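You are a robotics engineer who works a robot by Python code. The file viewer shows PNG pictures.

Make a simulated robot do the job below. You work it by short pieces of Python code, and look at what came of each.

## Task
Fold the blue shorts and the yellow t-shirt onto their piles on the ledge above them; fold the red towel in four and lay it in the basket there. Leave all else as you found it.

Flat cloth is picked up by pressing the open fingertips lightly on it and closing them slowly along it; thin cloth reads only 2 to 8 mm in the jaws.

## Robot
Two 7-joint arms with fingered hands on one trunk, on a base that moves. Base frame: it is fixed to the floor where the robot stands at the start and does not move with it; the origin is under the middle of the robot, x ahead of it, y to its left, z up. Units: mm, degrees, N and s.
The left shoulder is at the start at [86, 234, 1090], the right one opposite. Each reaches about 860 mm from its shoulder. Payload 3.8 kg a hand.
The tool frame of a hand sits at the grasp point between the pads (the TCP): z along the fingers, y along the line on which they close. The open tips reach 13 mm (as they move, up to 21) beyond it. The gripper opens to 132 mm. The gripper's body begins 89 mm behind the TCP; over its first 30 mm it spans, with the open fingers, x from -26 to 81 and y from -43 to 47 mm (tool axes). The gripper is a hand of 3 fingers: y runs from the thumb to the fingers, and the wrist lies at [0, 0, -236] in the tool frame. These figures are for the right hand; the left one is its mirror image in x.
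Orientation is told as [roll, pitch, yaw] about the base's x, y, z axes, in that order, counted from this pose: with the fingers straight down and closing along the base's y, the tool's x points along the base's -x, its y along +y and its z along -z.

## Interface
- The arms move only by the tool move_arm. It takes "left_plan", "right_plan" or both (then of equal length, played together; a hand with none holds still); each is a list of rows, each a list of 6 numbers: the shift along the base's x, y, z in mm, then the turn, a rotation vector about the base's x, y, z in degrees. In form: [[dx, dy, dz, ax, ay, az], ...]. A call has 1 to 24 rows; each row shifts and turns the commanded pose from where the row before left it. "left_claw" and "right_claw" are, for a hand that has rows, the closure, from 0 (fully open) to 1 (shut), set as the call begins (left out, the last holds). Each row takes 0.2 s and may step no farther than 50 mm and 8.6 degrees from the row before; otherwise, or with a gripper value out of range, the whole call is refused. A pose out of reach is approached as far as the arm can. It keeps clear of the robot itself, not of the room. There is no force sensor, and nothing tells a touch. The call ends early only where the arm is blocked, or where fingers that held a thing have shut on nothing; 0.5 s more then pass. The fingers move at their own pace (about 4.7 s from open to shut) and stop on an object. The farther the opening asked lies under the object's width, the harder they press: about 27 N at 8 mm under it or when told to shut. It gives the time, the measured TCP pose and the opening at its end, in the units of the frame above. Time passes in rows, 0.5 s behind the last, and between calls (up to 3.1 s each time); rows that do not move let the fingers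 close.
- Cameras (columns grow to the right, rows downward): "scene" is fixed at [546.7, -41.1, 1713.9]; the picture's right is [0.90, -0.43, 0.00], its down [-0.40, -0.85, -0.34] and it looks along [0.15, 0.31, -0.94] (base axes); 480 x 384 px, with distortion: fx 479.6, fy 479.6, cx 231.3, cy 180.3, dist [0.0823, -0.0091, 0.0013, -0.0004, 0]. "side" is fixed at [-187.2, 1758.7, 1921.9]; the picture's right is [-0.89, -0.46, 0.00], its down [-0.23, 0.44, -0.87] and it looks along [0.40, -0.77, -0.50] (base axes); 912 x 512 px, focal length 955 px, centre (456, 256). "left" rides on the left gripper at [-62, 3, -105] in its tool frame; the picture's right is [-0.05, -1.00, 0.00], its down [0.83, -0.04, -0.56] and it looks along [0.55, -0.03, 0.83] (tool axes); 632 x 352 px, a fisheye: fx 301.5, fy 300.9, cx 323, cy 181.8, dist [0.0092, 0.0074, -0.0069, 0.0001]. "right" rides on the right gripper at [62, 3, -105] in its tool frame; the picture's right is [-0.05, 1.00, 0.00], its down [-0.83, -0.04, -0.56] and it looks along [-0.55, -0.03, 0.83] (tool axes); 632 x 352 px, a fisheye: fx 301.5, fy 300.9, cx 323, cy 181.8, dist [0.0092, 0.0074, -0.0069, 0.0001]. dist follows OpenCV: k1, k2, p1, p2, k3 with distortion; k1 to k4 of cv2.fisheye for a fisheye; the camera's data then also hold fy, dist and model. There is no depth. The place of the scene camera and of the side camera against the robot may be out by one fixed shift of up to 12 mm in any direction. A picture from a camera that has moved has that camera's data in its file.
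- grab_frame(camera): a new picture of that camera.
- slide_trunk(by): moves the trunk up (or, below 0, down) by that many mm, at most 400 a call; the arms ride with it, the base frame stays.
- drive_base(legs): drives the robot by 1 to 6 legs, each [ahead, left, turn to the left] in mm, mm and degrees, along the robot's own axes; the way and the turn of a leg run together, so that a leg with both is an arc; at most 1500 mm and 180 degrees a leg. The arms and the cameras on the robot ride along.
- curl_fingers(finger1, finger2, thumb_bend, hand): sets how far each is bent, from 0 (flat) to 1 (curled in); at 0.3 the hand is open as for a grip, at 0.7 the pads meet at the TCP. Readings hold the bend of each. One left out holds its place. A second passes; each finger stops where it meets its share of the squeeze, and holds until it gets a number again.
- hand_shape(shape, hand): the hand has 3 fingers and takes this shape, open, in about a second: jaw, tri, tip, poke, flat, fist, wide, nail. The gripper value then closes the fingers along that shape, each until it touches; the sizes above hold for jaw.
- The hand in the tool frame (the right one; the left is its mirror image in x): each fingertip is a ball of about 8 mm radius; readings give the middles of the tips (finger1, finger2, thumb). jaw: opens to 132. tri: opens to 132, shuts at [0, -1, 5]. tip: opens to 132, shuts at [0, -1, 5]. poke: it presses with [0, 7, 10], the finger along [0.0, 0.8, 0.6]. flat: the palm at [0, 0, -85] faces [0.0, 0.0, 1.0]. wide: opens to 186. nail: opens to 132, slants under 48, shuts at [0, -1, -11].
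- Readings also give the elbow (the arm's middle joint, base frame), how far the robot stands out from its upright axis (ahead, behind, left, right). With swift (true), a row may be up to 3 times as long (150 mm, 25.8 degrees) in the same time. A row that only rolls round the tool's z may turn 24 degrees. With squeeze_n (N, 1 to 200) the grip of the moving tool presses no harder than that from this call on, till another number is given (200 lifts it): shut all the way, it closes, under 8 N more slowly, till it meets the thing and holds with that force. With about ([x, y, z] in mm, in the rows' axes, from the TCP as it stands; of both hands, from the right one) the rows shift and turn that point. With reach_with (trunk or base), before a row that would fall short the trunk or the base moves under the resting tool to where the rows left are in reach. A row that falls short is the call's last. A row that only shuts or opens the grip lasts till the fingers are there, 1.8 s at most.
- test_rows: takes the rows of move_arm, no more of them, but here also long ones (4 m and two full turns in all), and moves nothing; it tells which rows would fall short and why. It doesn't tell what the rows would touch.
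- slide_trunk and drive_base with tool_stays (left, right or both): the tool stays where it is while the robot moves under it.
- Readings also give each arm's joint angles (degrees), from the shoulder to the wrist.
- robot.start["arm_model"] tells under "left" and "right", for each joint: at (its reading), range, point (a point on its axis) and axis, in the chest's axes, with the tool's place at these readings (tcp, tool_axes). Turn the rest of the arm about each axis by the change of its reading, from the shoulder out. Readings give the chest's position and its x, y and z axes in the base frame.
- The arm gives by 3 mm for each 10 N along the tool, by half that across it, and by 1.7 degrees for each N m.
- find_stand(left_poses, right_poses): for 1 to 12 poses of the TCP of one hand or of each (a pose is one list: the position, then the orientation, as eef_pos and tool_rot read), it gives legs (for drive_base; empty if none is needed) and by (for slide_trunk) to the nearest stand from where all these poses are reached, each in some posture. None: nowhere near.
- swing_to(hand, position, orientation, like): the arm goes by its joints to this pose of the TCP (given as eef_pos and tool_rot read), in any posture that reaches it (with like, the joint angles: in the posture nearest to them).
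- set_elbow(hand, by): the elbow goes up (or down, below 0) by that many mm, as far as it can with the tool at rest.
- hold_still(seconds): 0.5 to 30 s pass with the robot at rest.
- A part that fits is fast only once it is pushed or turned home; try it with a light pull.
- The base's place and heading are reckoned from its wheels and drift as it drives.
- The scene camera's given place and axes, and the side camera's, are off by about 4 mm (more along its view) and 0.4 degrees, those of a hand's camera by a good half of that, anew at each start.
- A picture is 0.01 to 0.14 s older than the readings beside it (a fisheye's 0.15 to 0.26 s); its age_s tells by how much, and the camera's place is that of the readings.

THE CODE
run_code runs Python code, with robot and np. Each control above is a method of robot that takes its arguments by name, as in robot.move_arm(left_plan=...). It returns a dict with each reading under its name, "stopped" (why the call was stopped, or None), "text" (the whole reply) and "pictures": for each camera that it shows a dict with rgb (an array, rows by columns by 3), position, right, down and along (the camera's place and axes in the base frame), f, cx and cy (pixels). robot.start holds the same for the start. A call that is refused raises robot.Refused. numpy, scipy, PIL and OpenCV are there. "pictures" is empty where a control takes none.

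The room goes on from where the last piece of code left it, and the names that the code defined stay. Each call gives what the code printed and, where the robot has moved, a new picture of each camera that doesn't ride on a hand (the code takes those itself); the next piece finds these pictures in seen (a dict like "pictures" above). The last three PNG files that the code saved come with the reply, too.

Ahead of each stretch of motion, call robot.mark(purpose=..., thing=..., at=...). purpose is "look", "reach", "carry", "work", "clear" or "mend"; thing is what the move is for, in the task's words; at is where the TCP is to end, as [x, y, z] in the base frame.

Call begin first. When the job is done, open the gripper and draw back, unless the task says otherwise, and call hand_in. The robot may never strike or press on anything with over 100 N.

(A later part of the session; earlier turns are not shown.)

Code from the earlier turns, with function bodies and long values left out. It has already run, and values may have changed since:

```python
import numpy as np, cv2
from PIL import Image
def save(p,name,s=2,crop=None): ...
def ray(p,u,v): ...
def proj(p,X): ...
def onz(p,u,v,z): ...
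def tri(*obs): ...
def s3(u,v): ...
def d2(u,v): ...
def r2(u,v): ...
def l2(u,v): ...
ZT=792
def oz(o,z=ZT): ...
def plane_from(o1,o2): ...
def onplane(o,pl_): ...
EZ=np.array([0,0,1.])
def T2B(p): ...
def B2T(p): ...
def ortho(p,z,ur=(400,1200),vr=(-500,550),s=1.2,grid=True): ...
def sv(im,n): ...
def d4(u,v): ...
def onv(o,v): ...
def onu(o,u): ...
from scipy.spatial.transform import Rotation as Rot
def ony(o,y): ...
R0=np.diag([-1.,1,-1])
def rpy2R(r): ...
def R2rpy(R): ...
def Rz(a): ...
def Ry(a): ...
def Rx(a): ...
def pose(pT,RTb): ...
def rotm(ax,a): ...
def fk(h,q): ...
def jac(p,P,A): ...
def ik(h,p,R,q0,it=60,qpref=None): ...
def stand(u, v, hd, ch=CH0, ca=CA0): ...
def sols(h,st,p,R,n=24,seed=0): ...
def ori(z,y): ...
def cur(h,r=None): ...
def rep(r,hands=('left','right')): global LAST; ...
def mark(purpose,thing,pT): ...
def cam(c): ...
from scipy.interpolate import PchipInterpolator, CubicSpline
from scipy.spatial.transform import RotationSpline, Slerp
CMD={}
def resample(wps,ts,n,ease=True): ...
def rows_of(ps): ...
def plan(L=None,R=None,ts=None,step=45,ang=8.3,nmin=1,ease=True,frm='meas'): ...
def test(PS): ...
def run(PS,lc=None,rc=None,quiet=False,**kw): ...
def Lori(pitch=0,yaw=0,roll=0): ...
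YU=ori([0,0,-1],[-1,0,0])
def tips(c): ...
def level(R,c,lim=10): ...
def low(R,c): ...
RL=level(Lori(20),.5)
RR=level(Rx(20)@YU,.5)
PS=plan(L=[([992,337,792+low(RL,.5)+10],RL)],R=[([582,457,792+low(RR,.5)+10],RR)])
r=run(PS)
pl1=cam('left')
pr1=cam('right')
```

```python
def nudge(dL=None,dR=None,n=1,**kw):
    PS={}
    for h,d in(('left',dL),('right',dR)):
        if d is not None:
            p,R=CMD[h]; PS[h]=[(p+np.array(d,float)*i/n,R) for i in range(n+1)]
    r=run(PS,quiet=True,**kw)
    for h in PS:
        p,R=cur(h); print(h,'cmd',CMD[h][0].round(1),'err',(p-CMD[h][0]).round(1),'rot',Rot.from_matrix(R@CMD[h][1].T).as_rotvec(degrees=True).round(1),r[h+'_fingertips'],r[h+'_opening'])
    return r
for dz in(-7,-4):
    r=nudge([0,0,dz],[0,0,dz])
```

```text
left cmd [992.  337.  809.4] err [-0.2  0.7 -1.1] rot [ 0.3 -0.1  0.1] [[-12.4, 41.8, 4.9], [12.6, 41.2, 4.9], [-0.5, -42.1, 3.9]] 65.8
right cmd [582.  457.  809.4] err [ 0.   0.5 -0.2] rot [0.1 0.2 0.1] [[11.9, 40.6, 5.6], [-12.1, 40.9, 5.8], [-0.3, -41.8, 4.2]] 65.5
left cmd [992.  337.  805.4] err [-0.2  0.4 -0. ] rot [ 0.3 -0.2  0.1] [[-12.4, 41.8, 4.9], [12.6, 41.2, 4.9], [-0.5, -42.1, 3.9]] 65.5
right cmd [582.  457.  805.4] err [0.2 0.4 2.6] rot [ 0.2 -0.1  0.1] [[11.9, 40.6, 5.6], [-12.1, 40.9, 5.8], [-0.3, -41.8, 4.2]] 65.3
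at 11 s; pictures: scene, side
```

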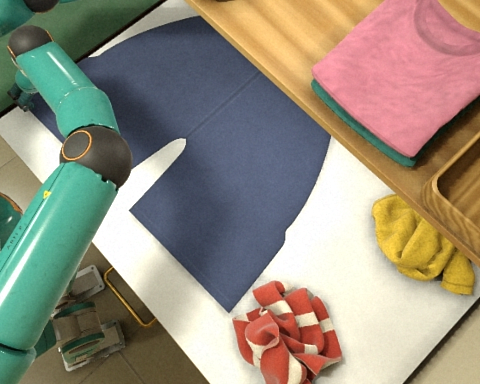

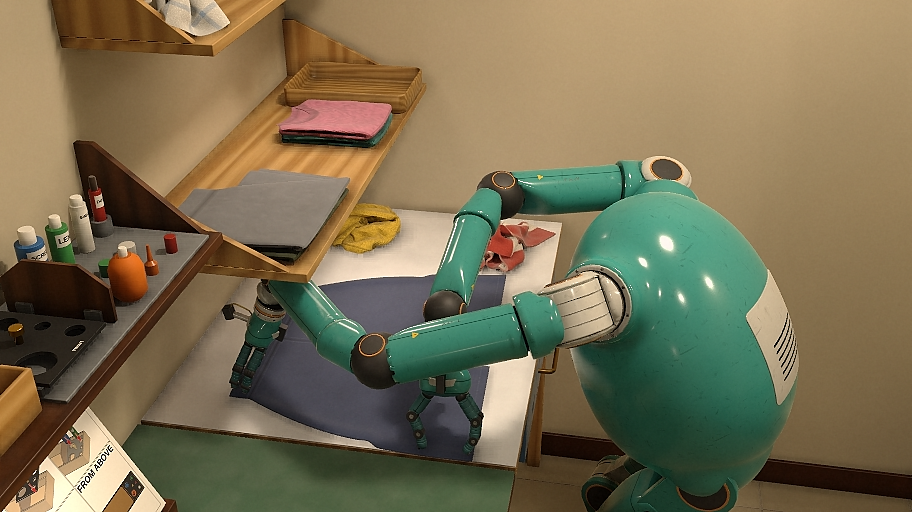

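```python
ZC={'left':791.3,'right':793.5}   # underside of the tips where they just touch thin cloth
def pinch_path(h,Rb,c0,zc,press=2.0,keep='thumb',lim=8,extra=3):
    p0,R_0=CMD[h]; n=int(np.ceil((1-c0)*4.7/.2)); ps=[(p0,R_0)]
    def anchor(R,c):
        t=tips(c)@R.T
        return {'thumb':t[2],'fingers':(t[0]+t[1])/2,'mid':np.zeros(3)}[keep]
    a0=p0+anchor(R_0,c0)
    for i in range(1,n+1+extra):
        c=min(1,c0+i*.2/4.7); R=level(Rb,c,lim); p=a0-anchor(R,c); p[2]=zc+low(R,c)-press; ps.append((p,R))
    return ps
PS={'left':pinch_path('left',Lori(20),.5,ZC['left']),'right':pinch_path('right',Rx(20)@YU,.5,ZC['right'])}
print(PS['left'][-1][0],PS['right'][-1][0])
r=run(PS,lc=1,rc=1)
print(r['left_fingertips'],r['right_fingertips'],r['left_bend'],r['right_bend'])
def hands():
    global pl1,pr1
    pl1=cam('left'); pr1=cam('right')
    Image.fromarray(np.vstack([pl1['rgb'],pr1['rgb']])).resize((1264,1408),Image.BICUBIC).save('hands.png')
hands()
```

```text
[992.   303.71 805.12] [615.29 457.   807.32]
left T [991.7 304.5 805.5] z [0.34, 0.13, -0.93] y [-0.0, 0.99, 0.14] open 0.0 elbow [ 691.  476. 1026.] q [92, 49, -56, 63, -124, 84, -42]
right T [616.  456.8 808.9] z [-0.13, 0.34, -0.93] y [-0.99, 0.0, 0.14] open 0.0 elbow [ 538.  106. 1095.] q [126, -9, -90, 57, -65, 60, 69]
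t 14.8 base [145.2, 286.1, 0.0] chest [187.6, 285.2, 1079.7]
[[-12.0, -2.8, 2.9], [12.3, 7.3, 6.1], [0.0, -4.4, 3.0]] [[12.1, 7.5, 5.0], [-12.4, 3.9, 6.1], [0.4, -9.9, 4.8]] [0.74, 0.7, 0.7] [0.7, 0.71, 0.7]
at 15 s; pictures: scene, side, hands.png
```

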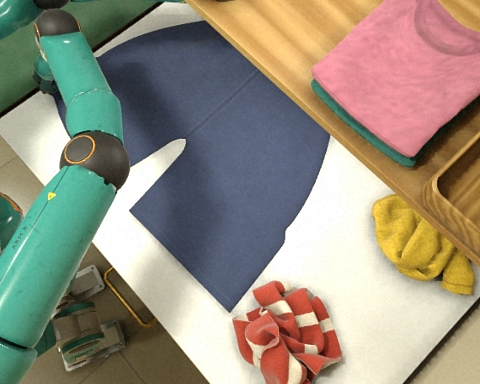

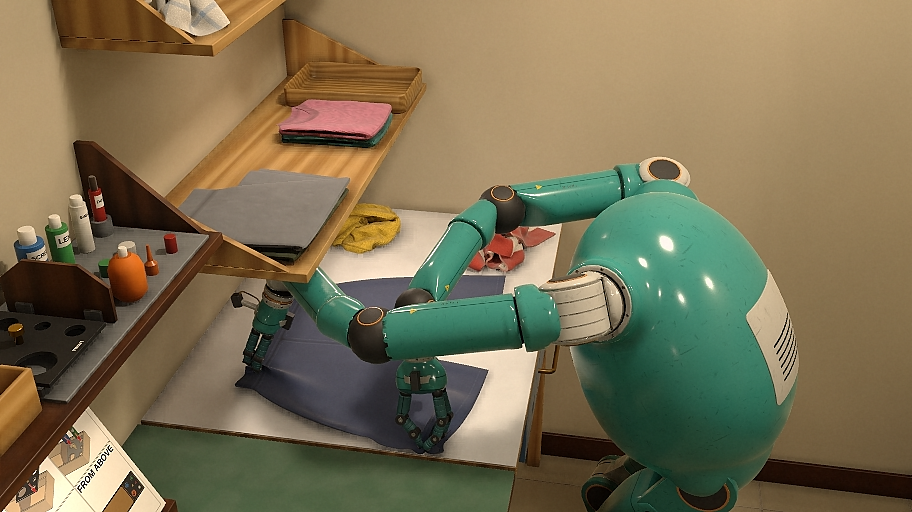

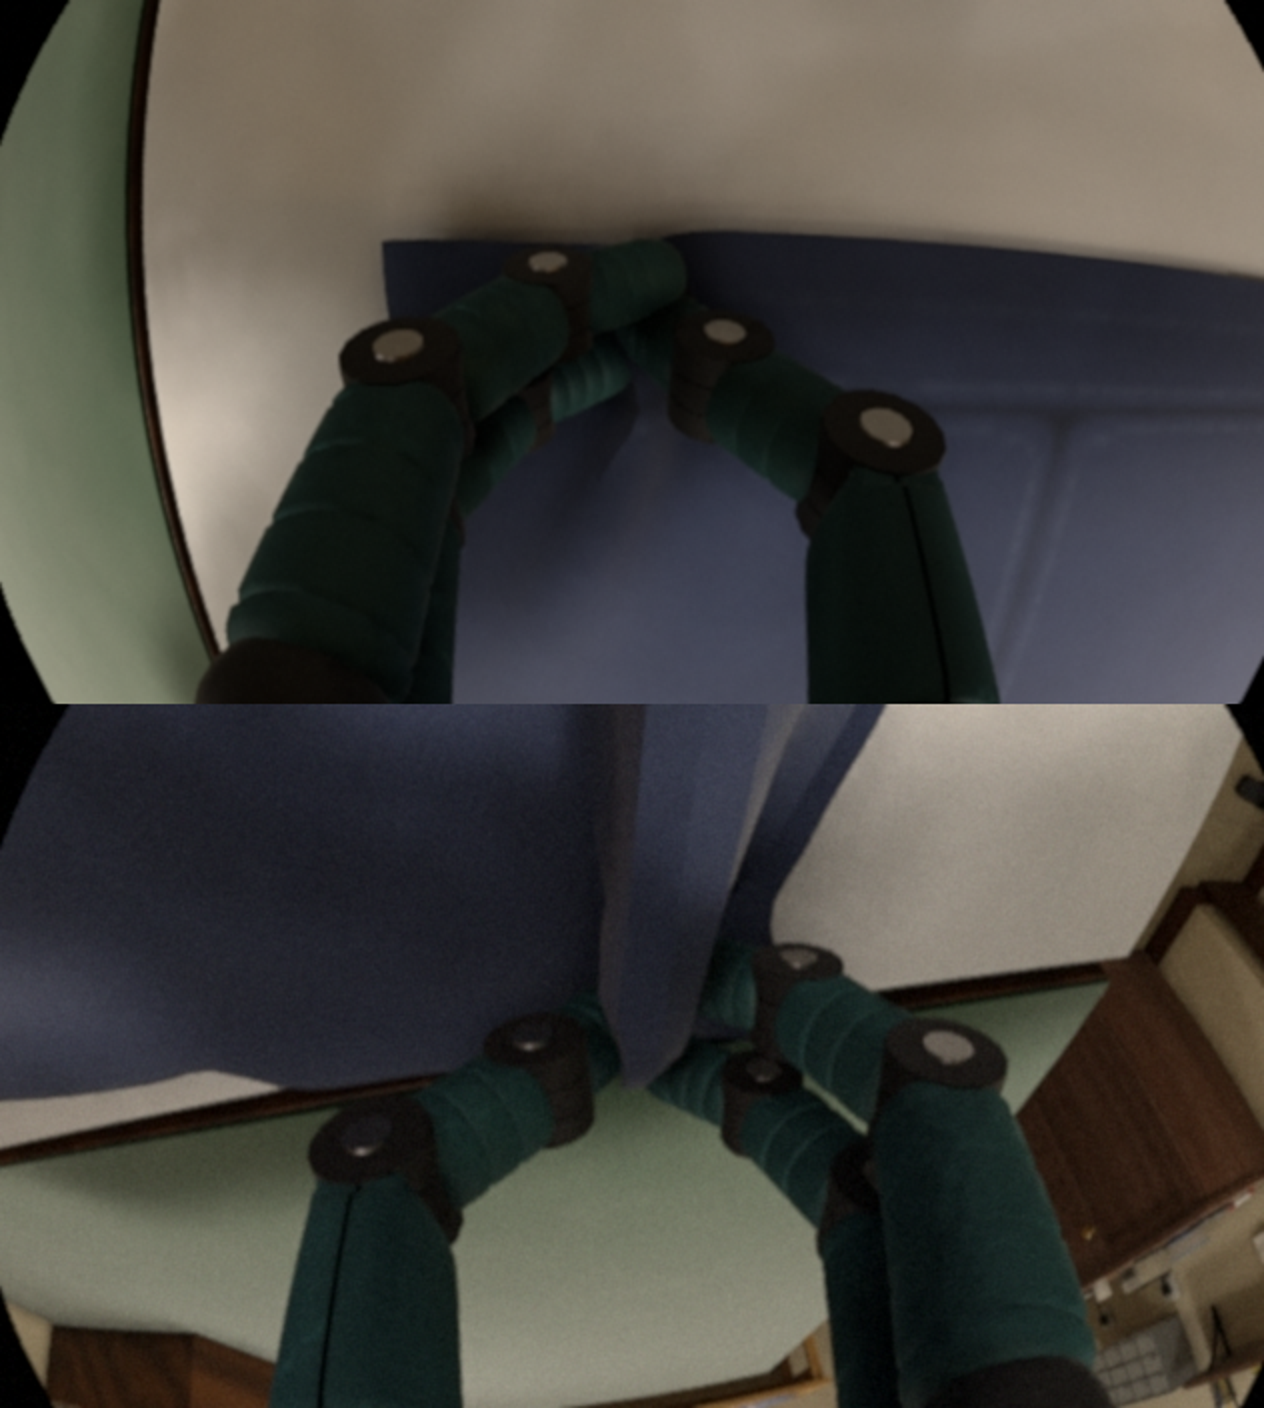

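```python
sv(np.hstack([ortho(pl1,ZT,ur=(800,1100),vr=(150,470),s=2),ortho(seen['side'],ZT,ur=(800,1100),vr=(150,470),s=2)]),'o1.png')
def bright(im,g=0.6): return (255*(im/255.)**g).astype(np.uint8)
Image.fromarray(bright(pl1['rgb'][80:280,170:450])).resize((1400,1000),Image.BICUBIC).save('a.png')
Image.fromarray(bright(seen['side']['rgb'][300:480,210:510])).resize((1500,900),Image.BICUBIC).save('b.png')
```

```text
at 15 s; pictures: o1.png, a.png, b.png
```

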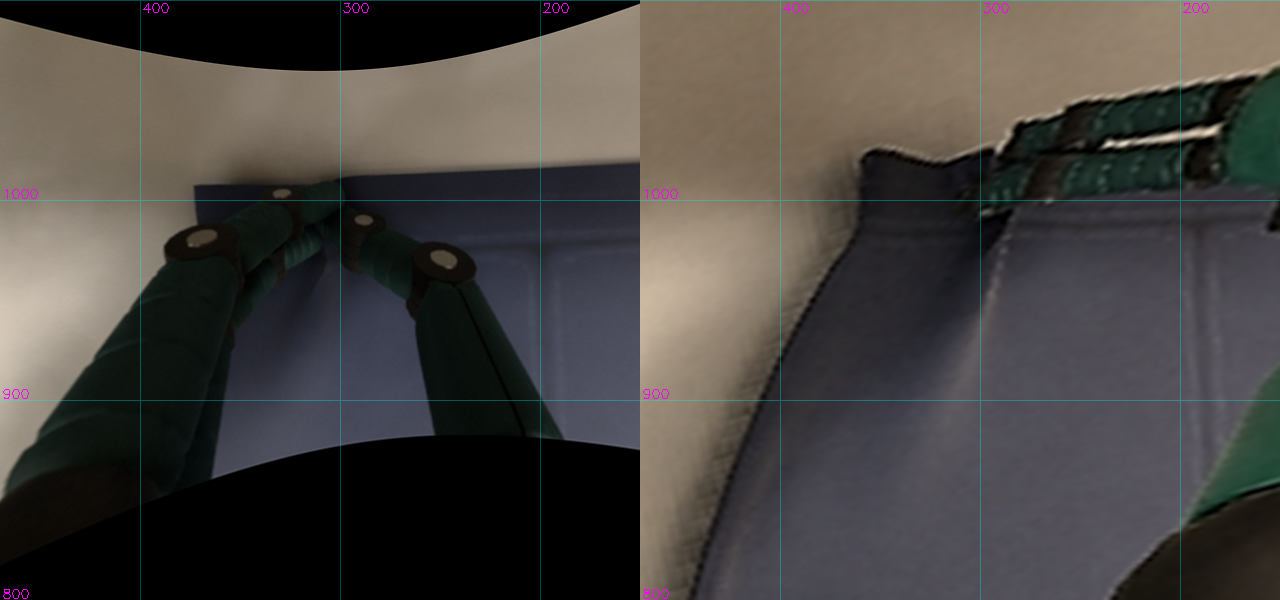

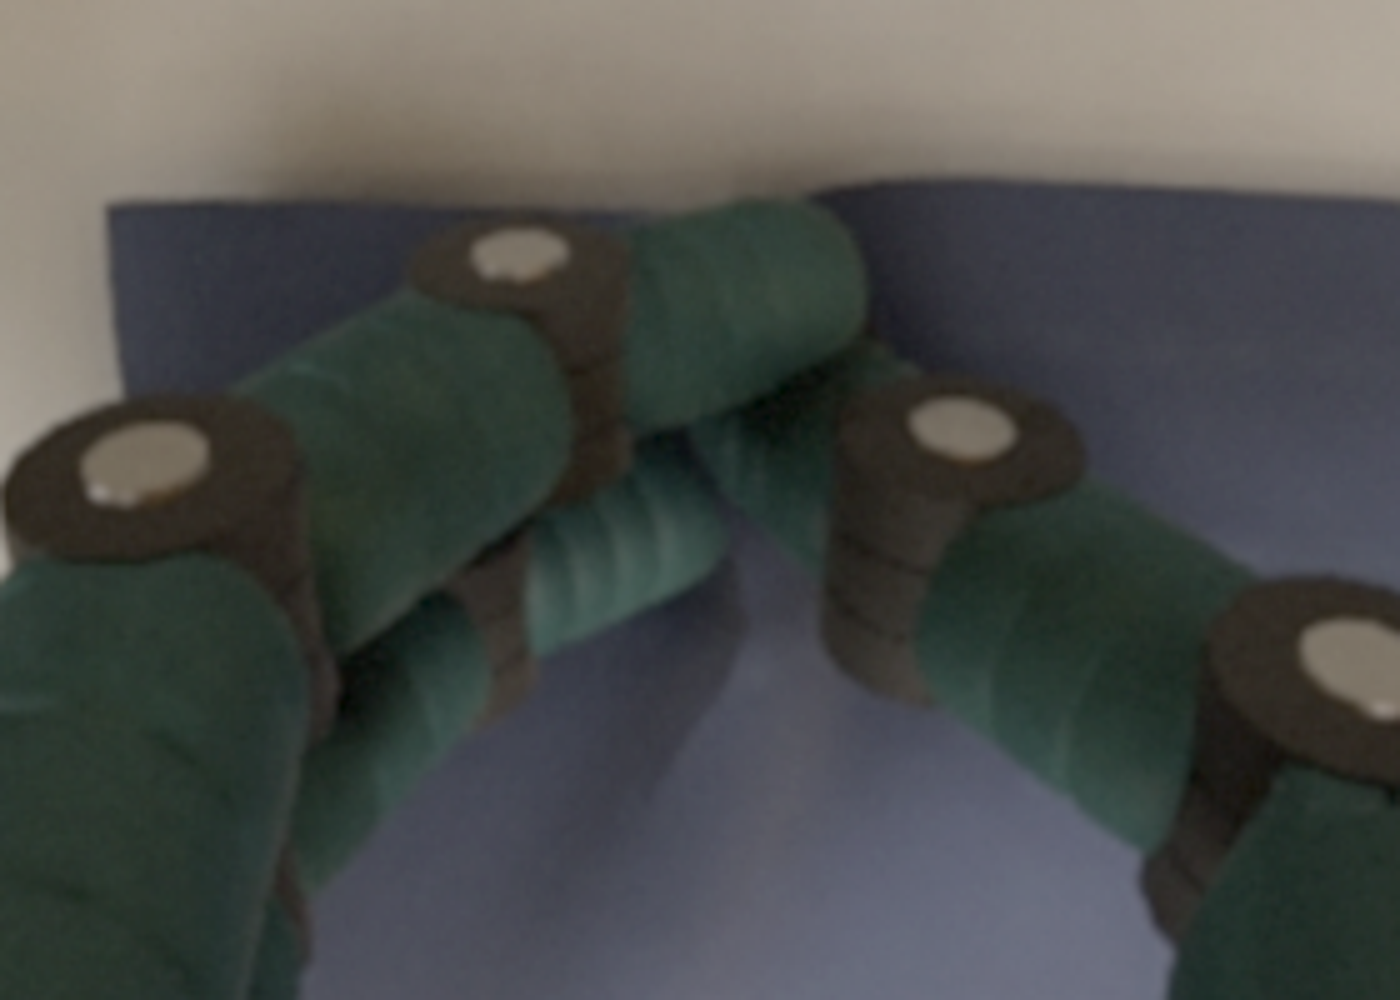

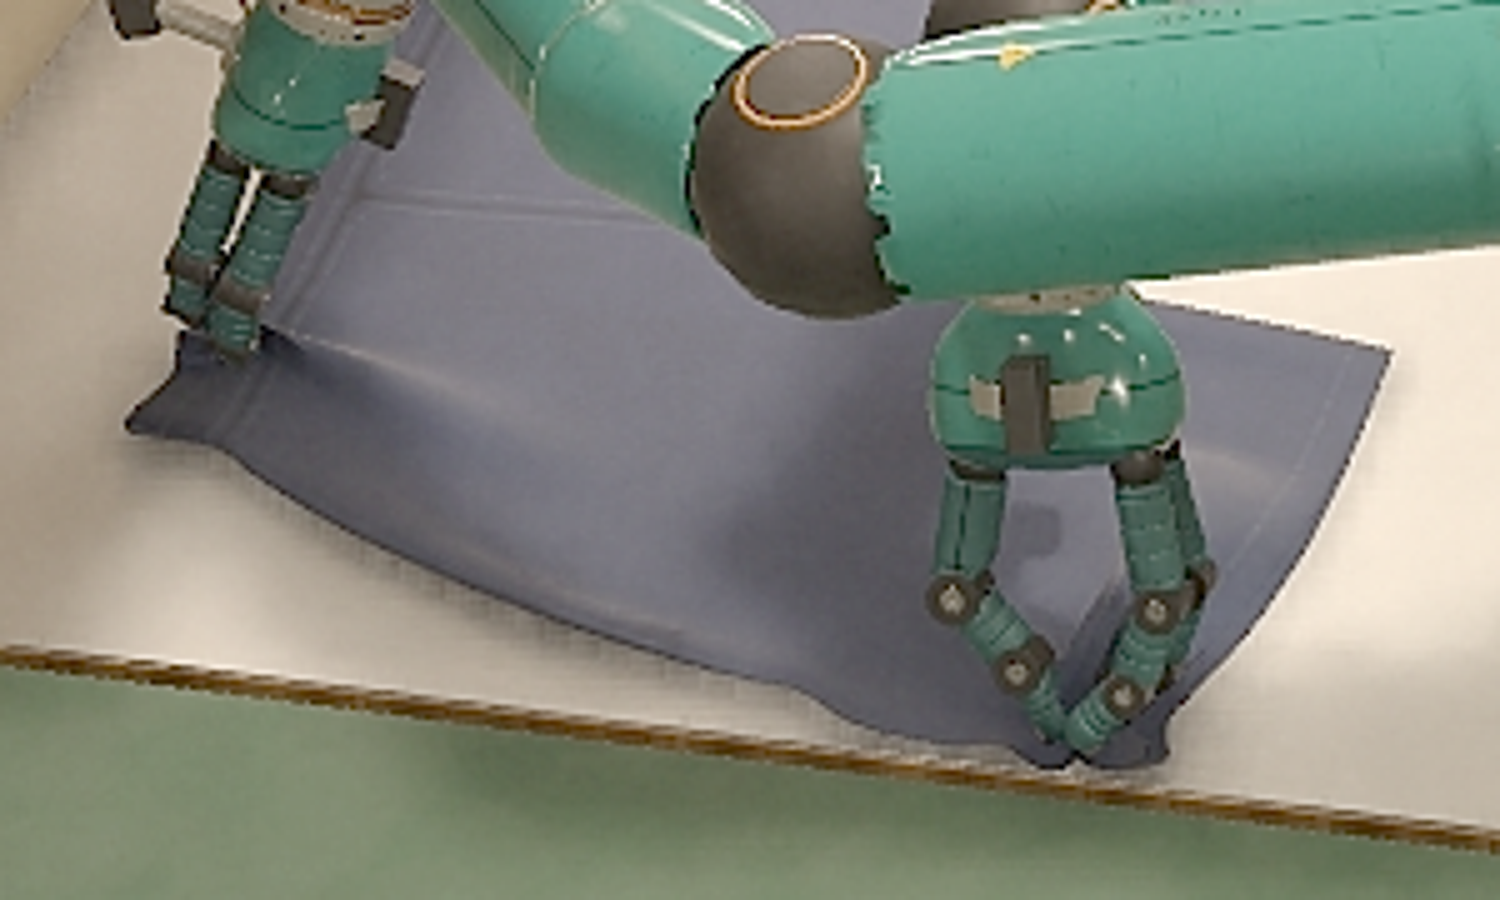

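```python
mark('mend','blue shorts',[992,304,803])
ZC['left']=790.0
c0=0.6; Rb=Lori(20); R=level(Rb,c0)
p=np.array([992,294.,0])-tips(c0)[2]@R.T; p[2]=ZC['left']+low(R,c0)
PS=plan(L=[(CMD['left'][0]+[0,3,6],None),(p+[0,0,6],R),(p+[0,0,-2.8],R)],ts=[0,.15,.8,1],nmin=12,ease=False,frm='cmd')
r=run(PS,lc=c0); print(cur('left')[0]-CMD['left'][0],r['left_fingertips'])
PS={'left':pinch_path('left',Rb,c0,ZC['left'],press=2.8)}
r=run(PS,lc=1); print(cur('left')[0]-CMD['left'][0],r['left_fingertips'])
hands()
Image.fromarray(bright(pl1['rgb'][80:280,170:450])).resize((1400,1000),Image.BICUBIC).save('a.png')
```

```text
left T [990.  329.  803.4] z [0.34, 0.07, -0.94] y [-0.0, 1.0, 0.08] open 53.0 elbow [ 684.  509. 1024.] q [88, 54, -53, 67, -122, 81, -43]
t 17.7 base [145.2, 286.1, 0.0] chest [187.2, 285.0, 1079.8]
[-0.68 -0.14  1.77] [[-12.2, 33.4, 5.4], [11.7, 34.8, 4.7], [-0.1, -35.5, 4.8]]
left T [989.3 303.9 803.9] z [0.34, 0.14, -0.93] y [0.0, 0.99, 0.15] open 0.0 elbow [ 691.  476. 1026.] q [92, 50, -56, 63, -124, 84, -42]
t 20.6 base [145.2, 286.1, 0.0] chest [187.4, 285.1, 1079.7]
[-1.31  1.45  0.88] [[-12.2, 5.1, 6.2], [12.2, 7.8, 5.7], [0.9, -7.0, 3.5]]
at 21 s; pictures: scene, side, hands.png, a.png
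```

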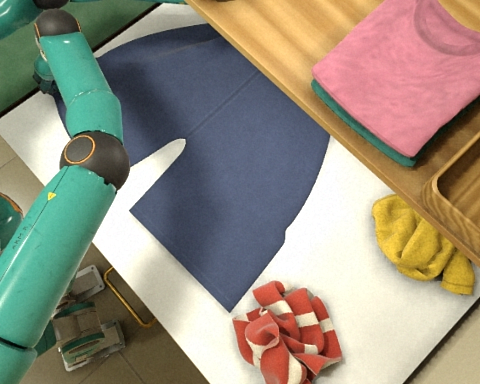

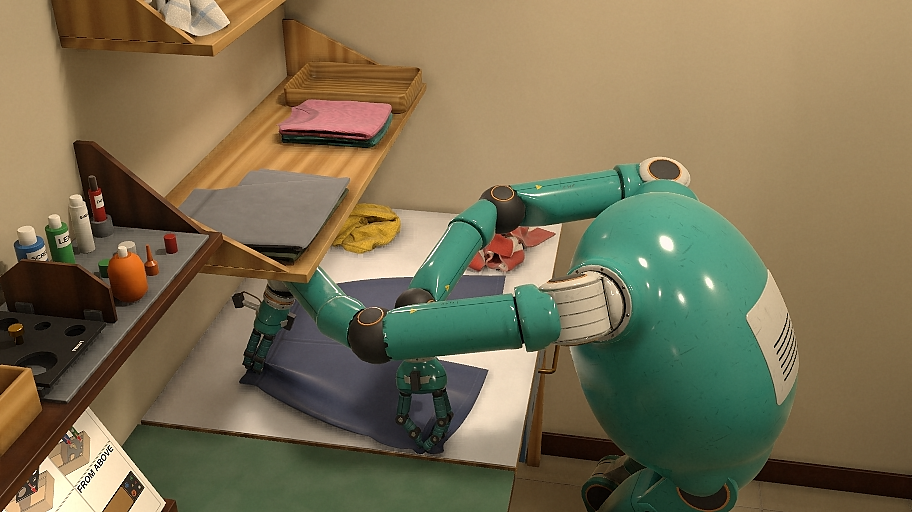

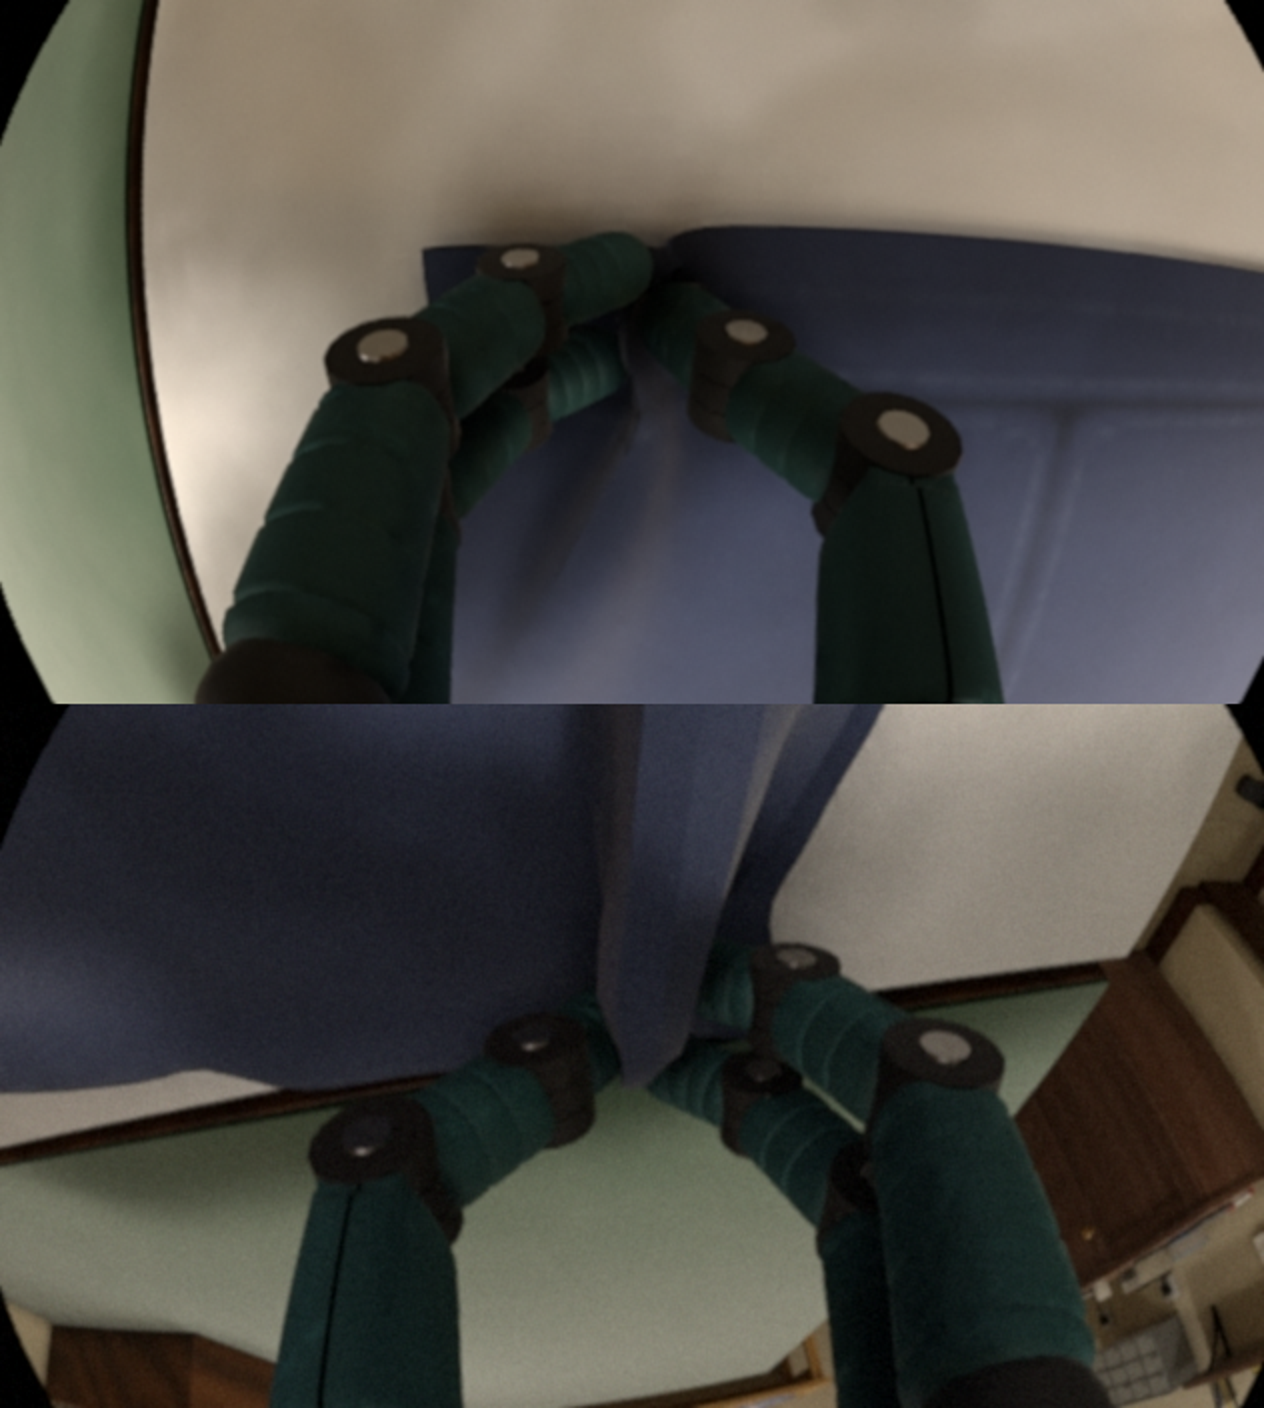

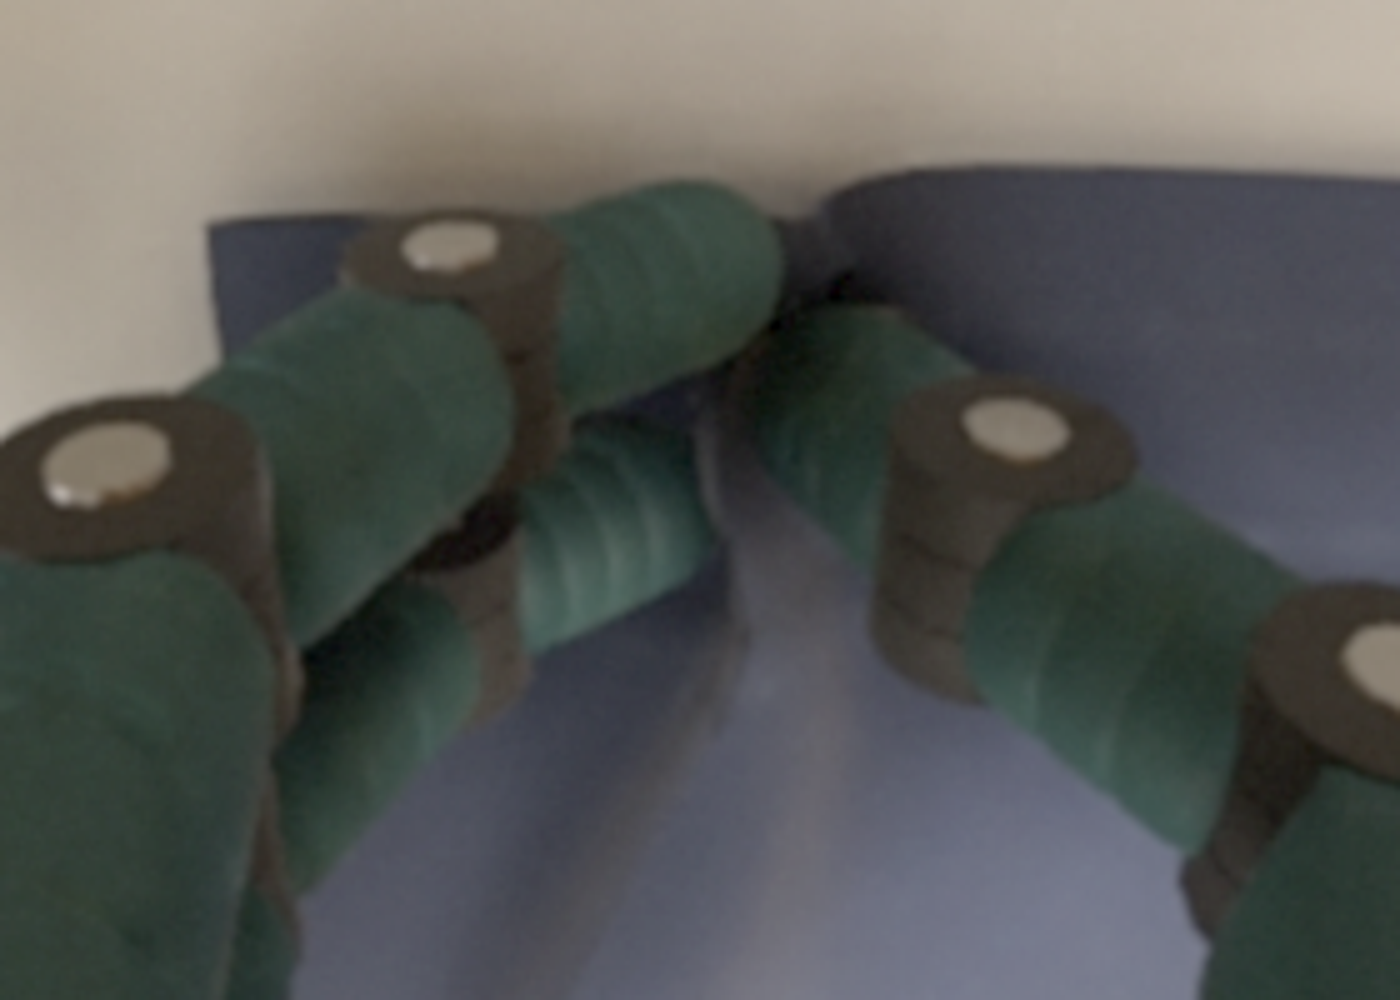

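```python
mark('work','blue shorts',[999,97,835])
def arcL(phi):
    a=np.radians(phi); f=phi/180
    return np.array([990+9*f,197+107*np.cos(a),804+85*np.sin(a)+28*f]), Lori(20+28*min(1,phi/70),0,8+10*f)
def arcR(phi):
    a=np.radians(phi); f=phi/180
    return np.array([616+22*f,175+282*np.cos(a),808+215*np.sin(a)+30*f]), Rx(20+10*np.sin(a)-8*f)@Ry(8*(1-min(1,phi/60)))@YU
print(arcR(0)[1][:,2],CMD['right'][1][:,2],arcL(0)[1][:,2],CMD['left'][1][:,2])
ph=np.linspace(0,180,13)[1:]
PSall=plan(L=[arcL(p) for p in ph],R=[arcR(p) for p in ph],frm='cmd'); test(PSall)
ph=[10,20,35,50]
PS=plan(L=[arcL(p) for p in ph],R=[arcR(p) for p in ph],frm='cmd',step=35)
r=run(PS); hands()
```

```text
[-0.14  0.34 -0.93] [-0.13  0.34 -0.93] [ 0.34  0.13 -0.93] [ 0.34  0.13 -0.93]
22 rows: every row is in reach
left T [991.5 267.  876.3] z [0.64, 0.15, -0.75] y [-0.0, 0.98, 0.19] open 0.0 elbow [ 691.  492. 1042.] q [94, 53, -59, 83, -140, 85, -27]
right T [622.1 356.  980.8] z [-0.03, 0.43, -0.9] y [-1.0, -0.01, 0.03] open 0.0 elbow [ 543.  -32. 1213.] q [137, 21, -82, 89, -62, 60, 76]
t 22.8 base [145.2, 286.1, 0.0] chest [188.0, 285.3, 1079.4]
at 23 s; pictures: scene, side, hands.png
```

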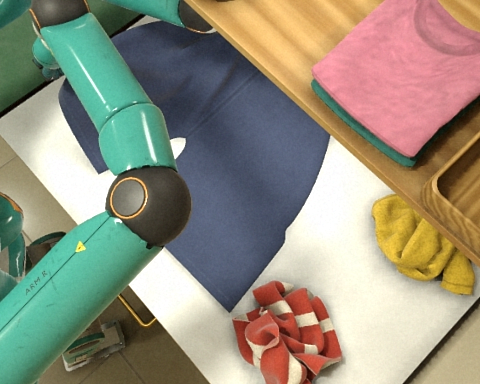

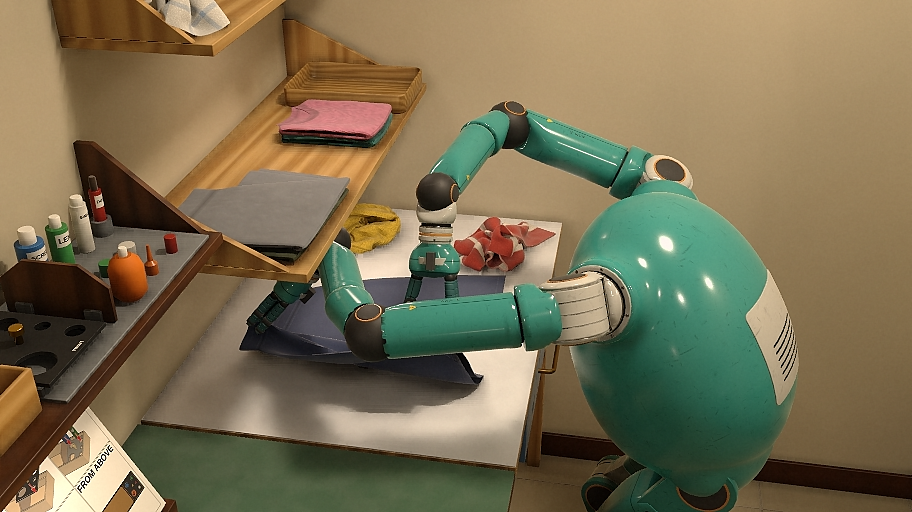

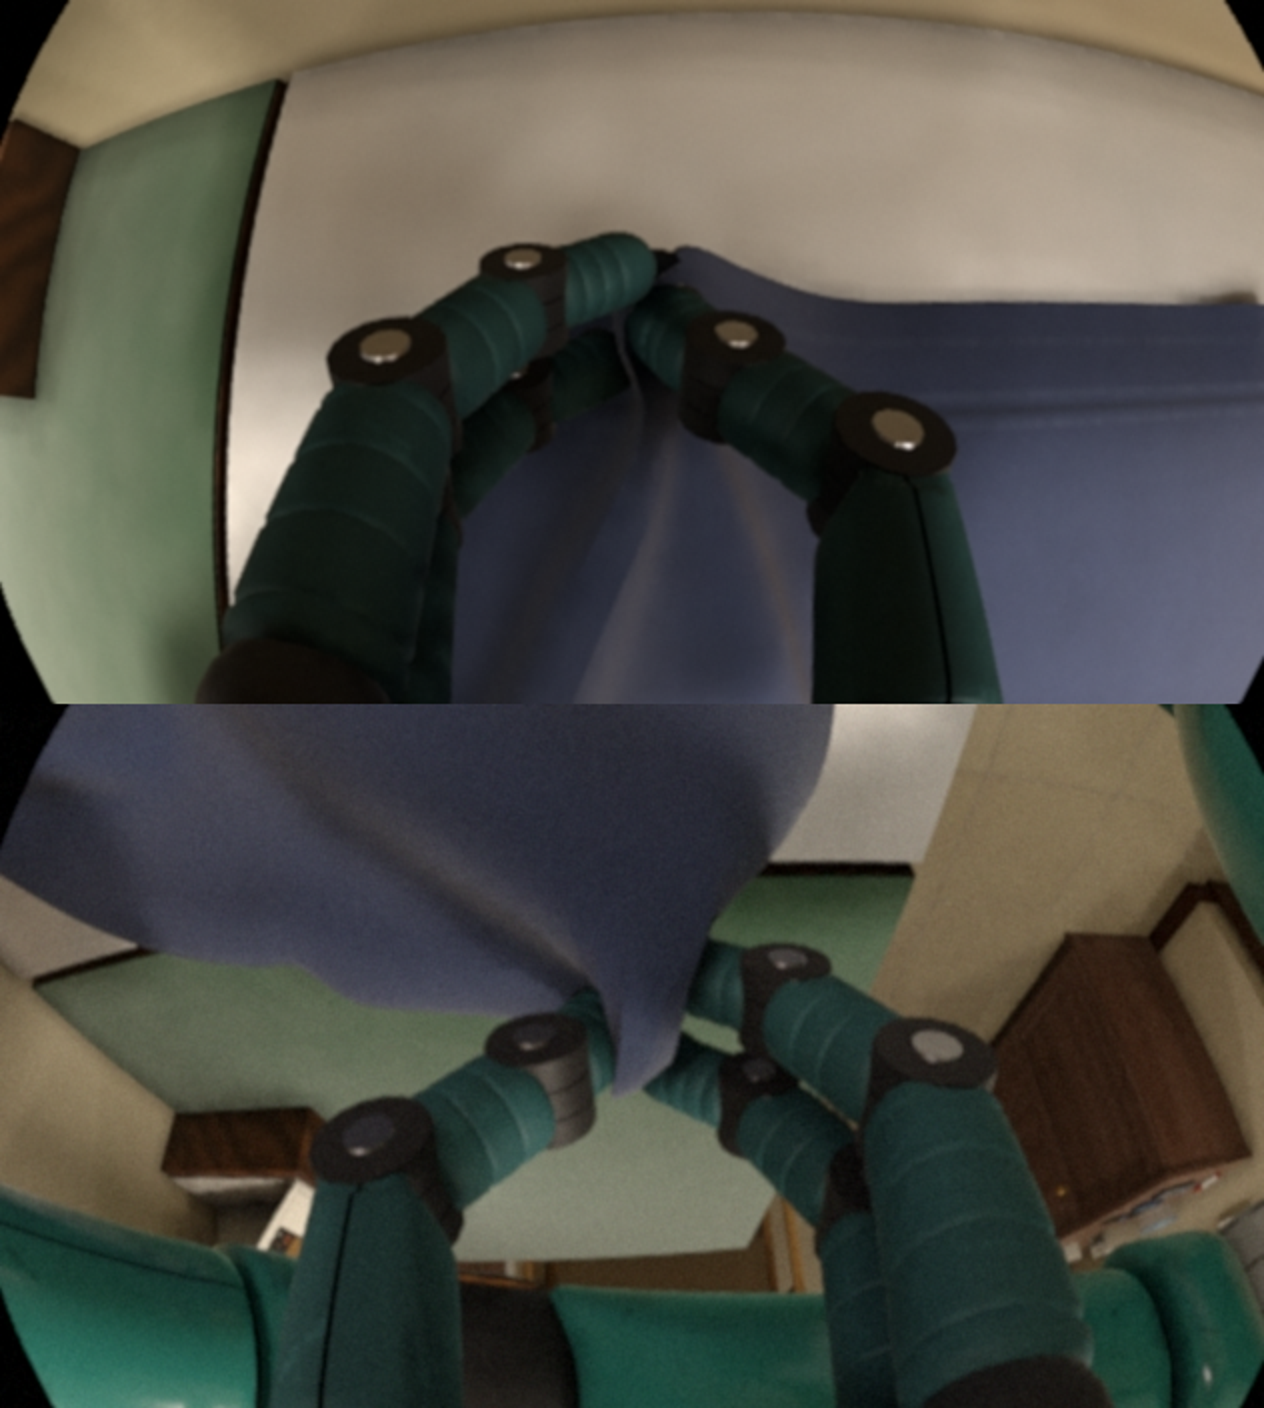

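```python
ph=[65,80,95,110,125,140,155,165]
PS=plan(L=[arcL(p) for p in ph],R=[arcR(p) for p in ph],frm='cmd',step=35)
r=run(PS); hands()
def views(ur=(430,1130),vr=(-450,500),z=ZT):
    global Sn,Dn
    Sn=cam('scene'); Dn=cam('side')
    sv(np.vstack([ortho(Sn,z,ur,vr,1.1),ortho(Dn,z,ur,vr,1.1)]),'o1.png')
views()
```

```text
left T [997.   93.4 851.2] z [0.75, 0.2, -0.64] y [-0.0, 0.95, 0.3] open 0.0 elbow [ 671.  302. 1042.] q [107, 21, -75, 47, -147, 78, -23]
right T [636.5 -97.5 890.6] z [-0.0, 0.26, -0.97] y [-1.0, 0.0, 0.01] open 0.0 elbow [ 380. -307. 1151.] q [111, 77, -82, 106, -68, 74, 33]
t 27.8 base [145.2, 286.1, 0.0] chest [187.9, 285.0, 1079.7]
at 28 s; pictures: scene, side, hands.png, o1.png
```

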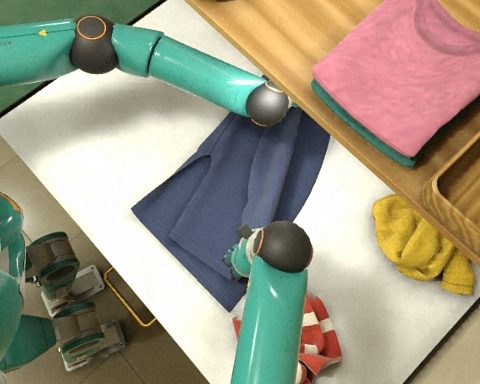

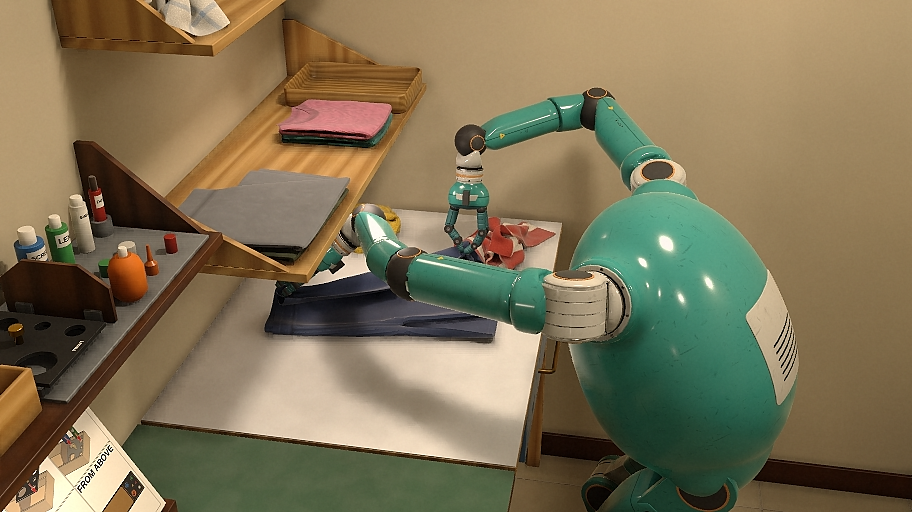

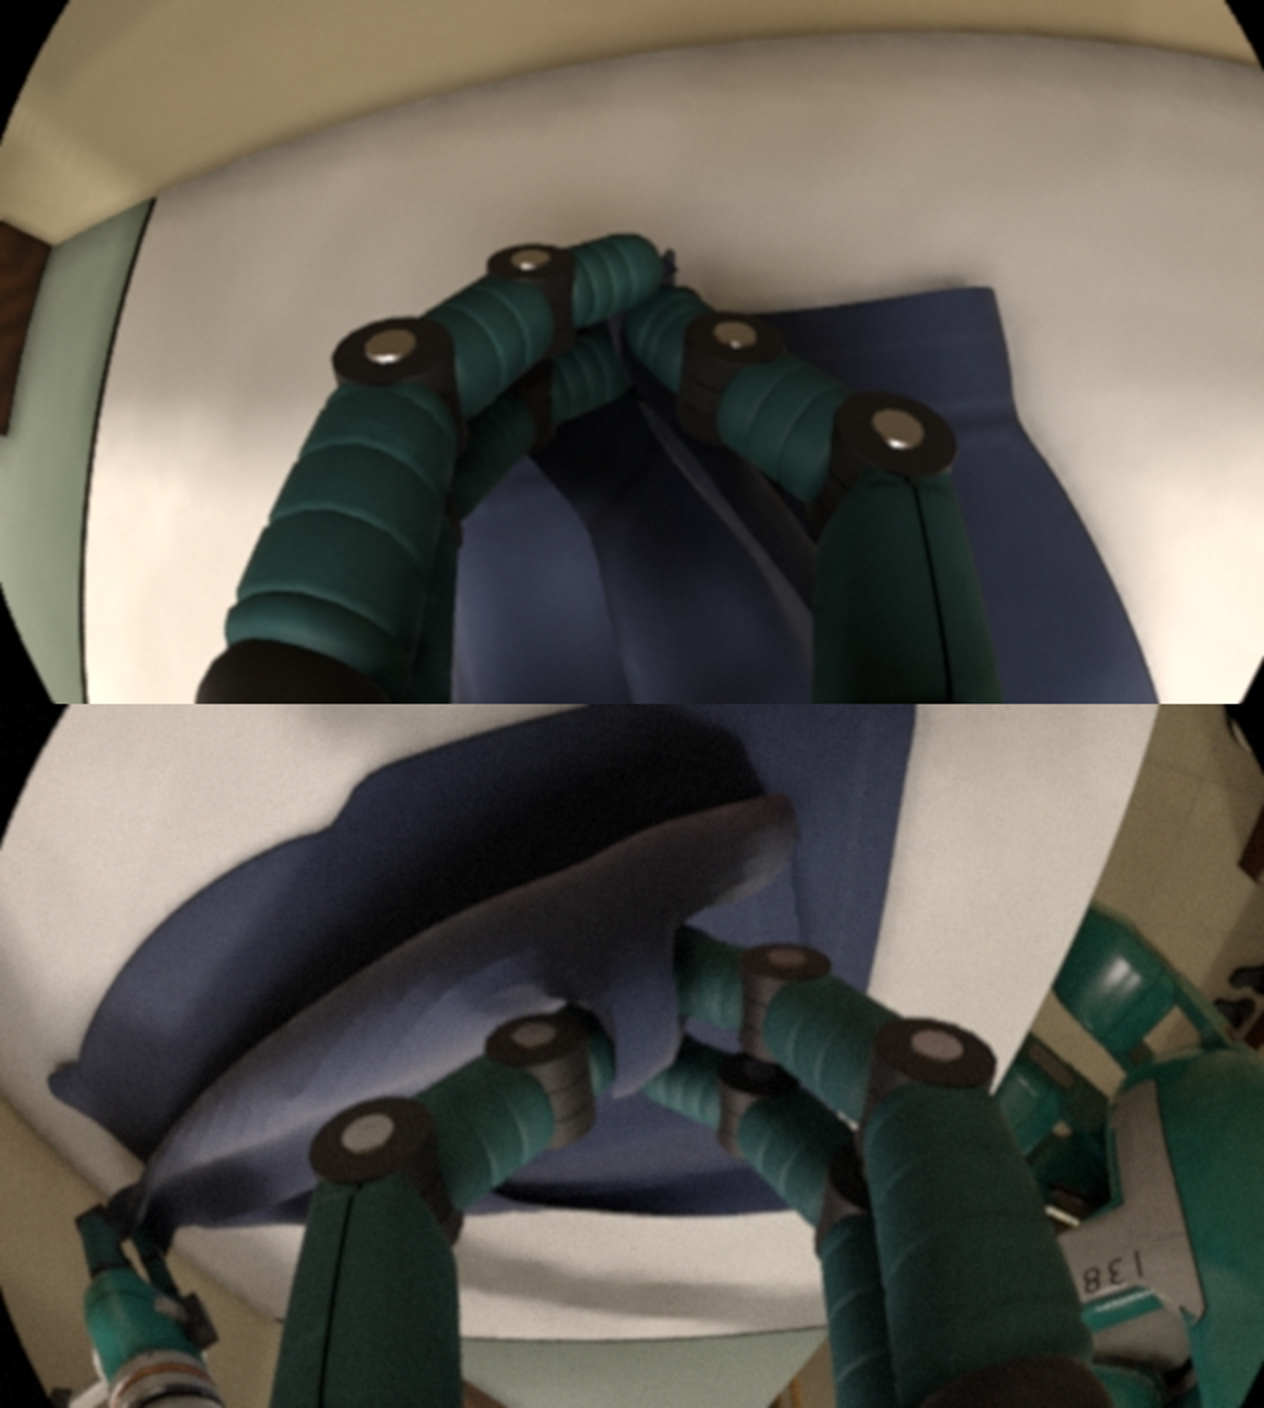

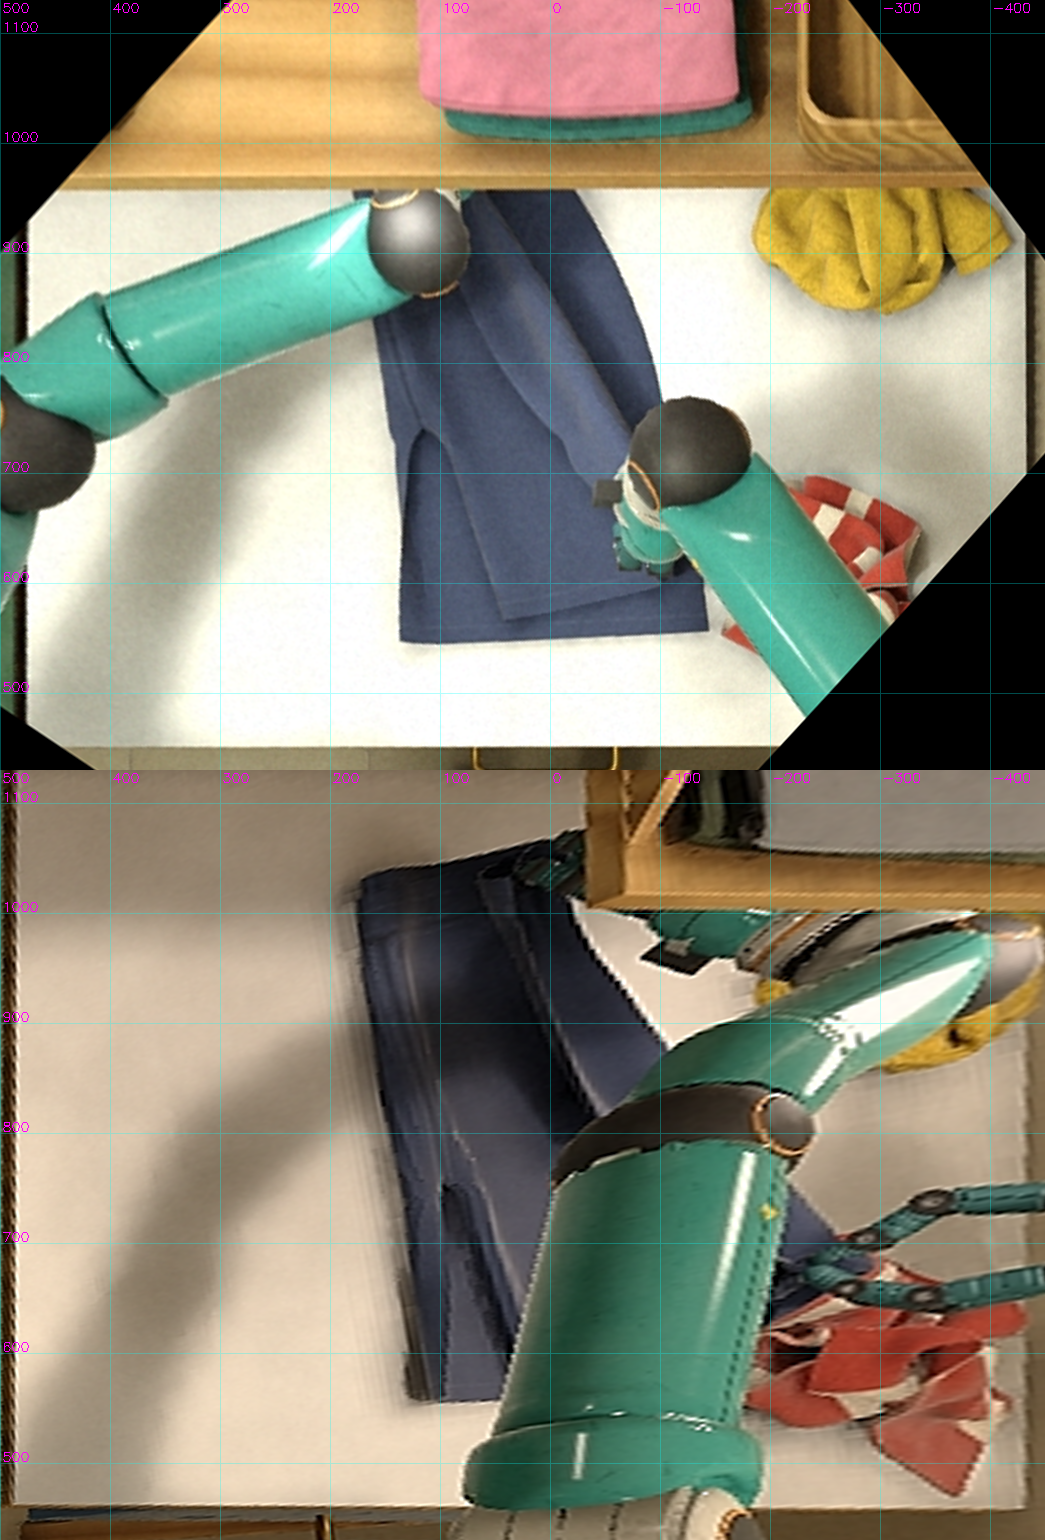

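```python
PS=plan(L=[([997,115,862],None),([997,128,850],Lori(48,0,10))],R=[([634,-45,935],Rx(42)@YU),([632,-25,912],Rx(60)@YU)],frm='cmd',step=25)
test(PS)
r=run(PS); hands(); views()
```

```text
7 rows: every row is in reach
left T [996.5 128.7 850.7] z [0.75, 0.12, -0.66] y [-0.0, 0.98, 0.18] open 0.0 elbow [ 693.  368. 1044.] q [104, 33, -75, 64, -145, 78, -15]
right T [632.2 -25.5 911.9] z [-0.0, 0.87, -0.5] y [-1.0, -0.0, 0.0] open 0.0 elbow [ 355. -324. 1087.] q [90, 78, -70, 98, -28, 64, 2]
t 29.9 base [145.2, 286.1, 0.0] chest [187.9, 285.1, 1078.7]
at 30 s; pictures: scene, side, hands.png, o1.png
```

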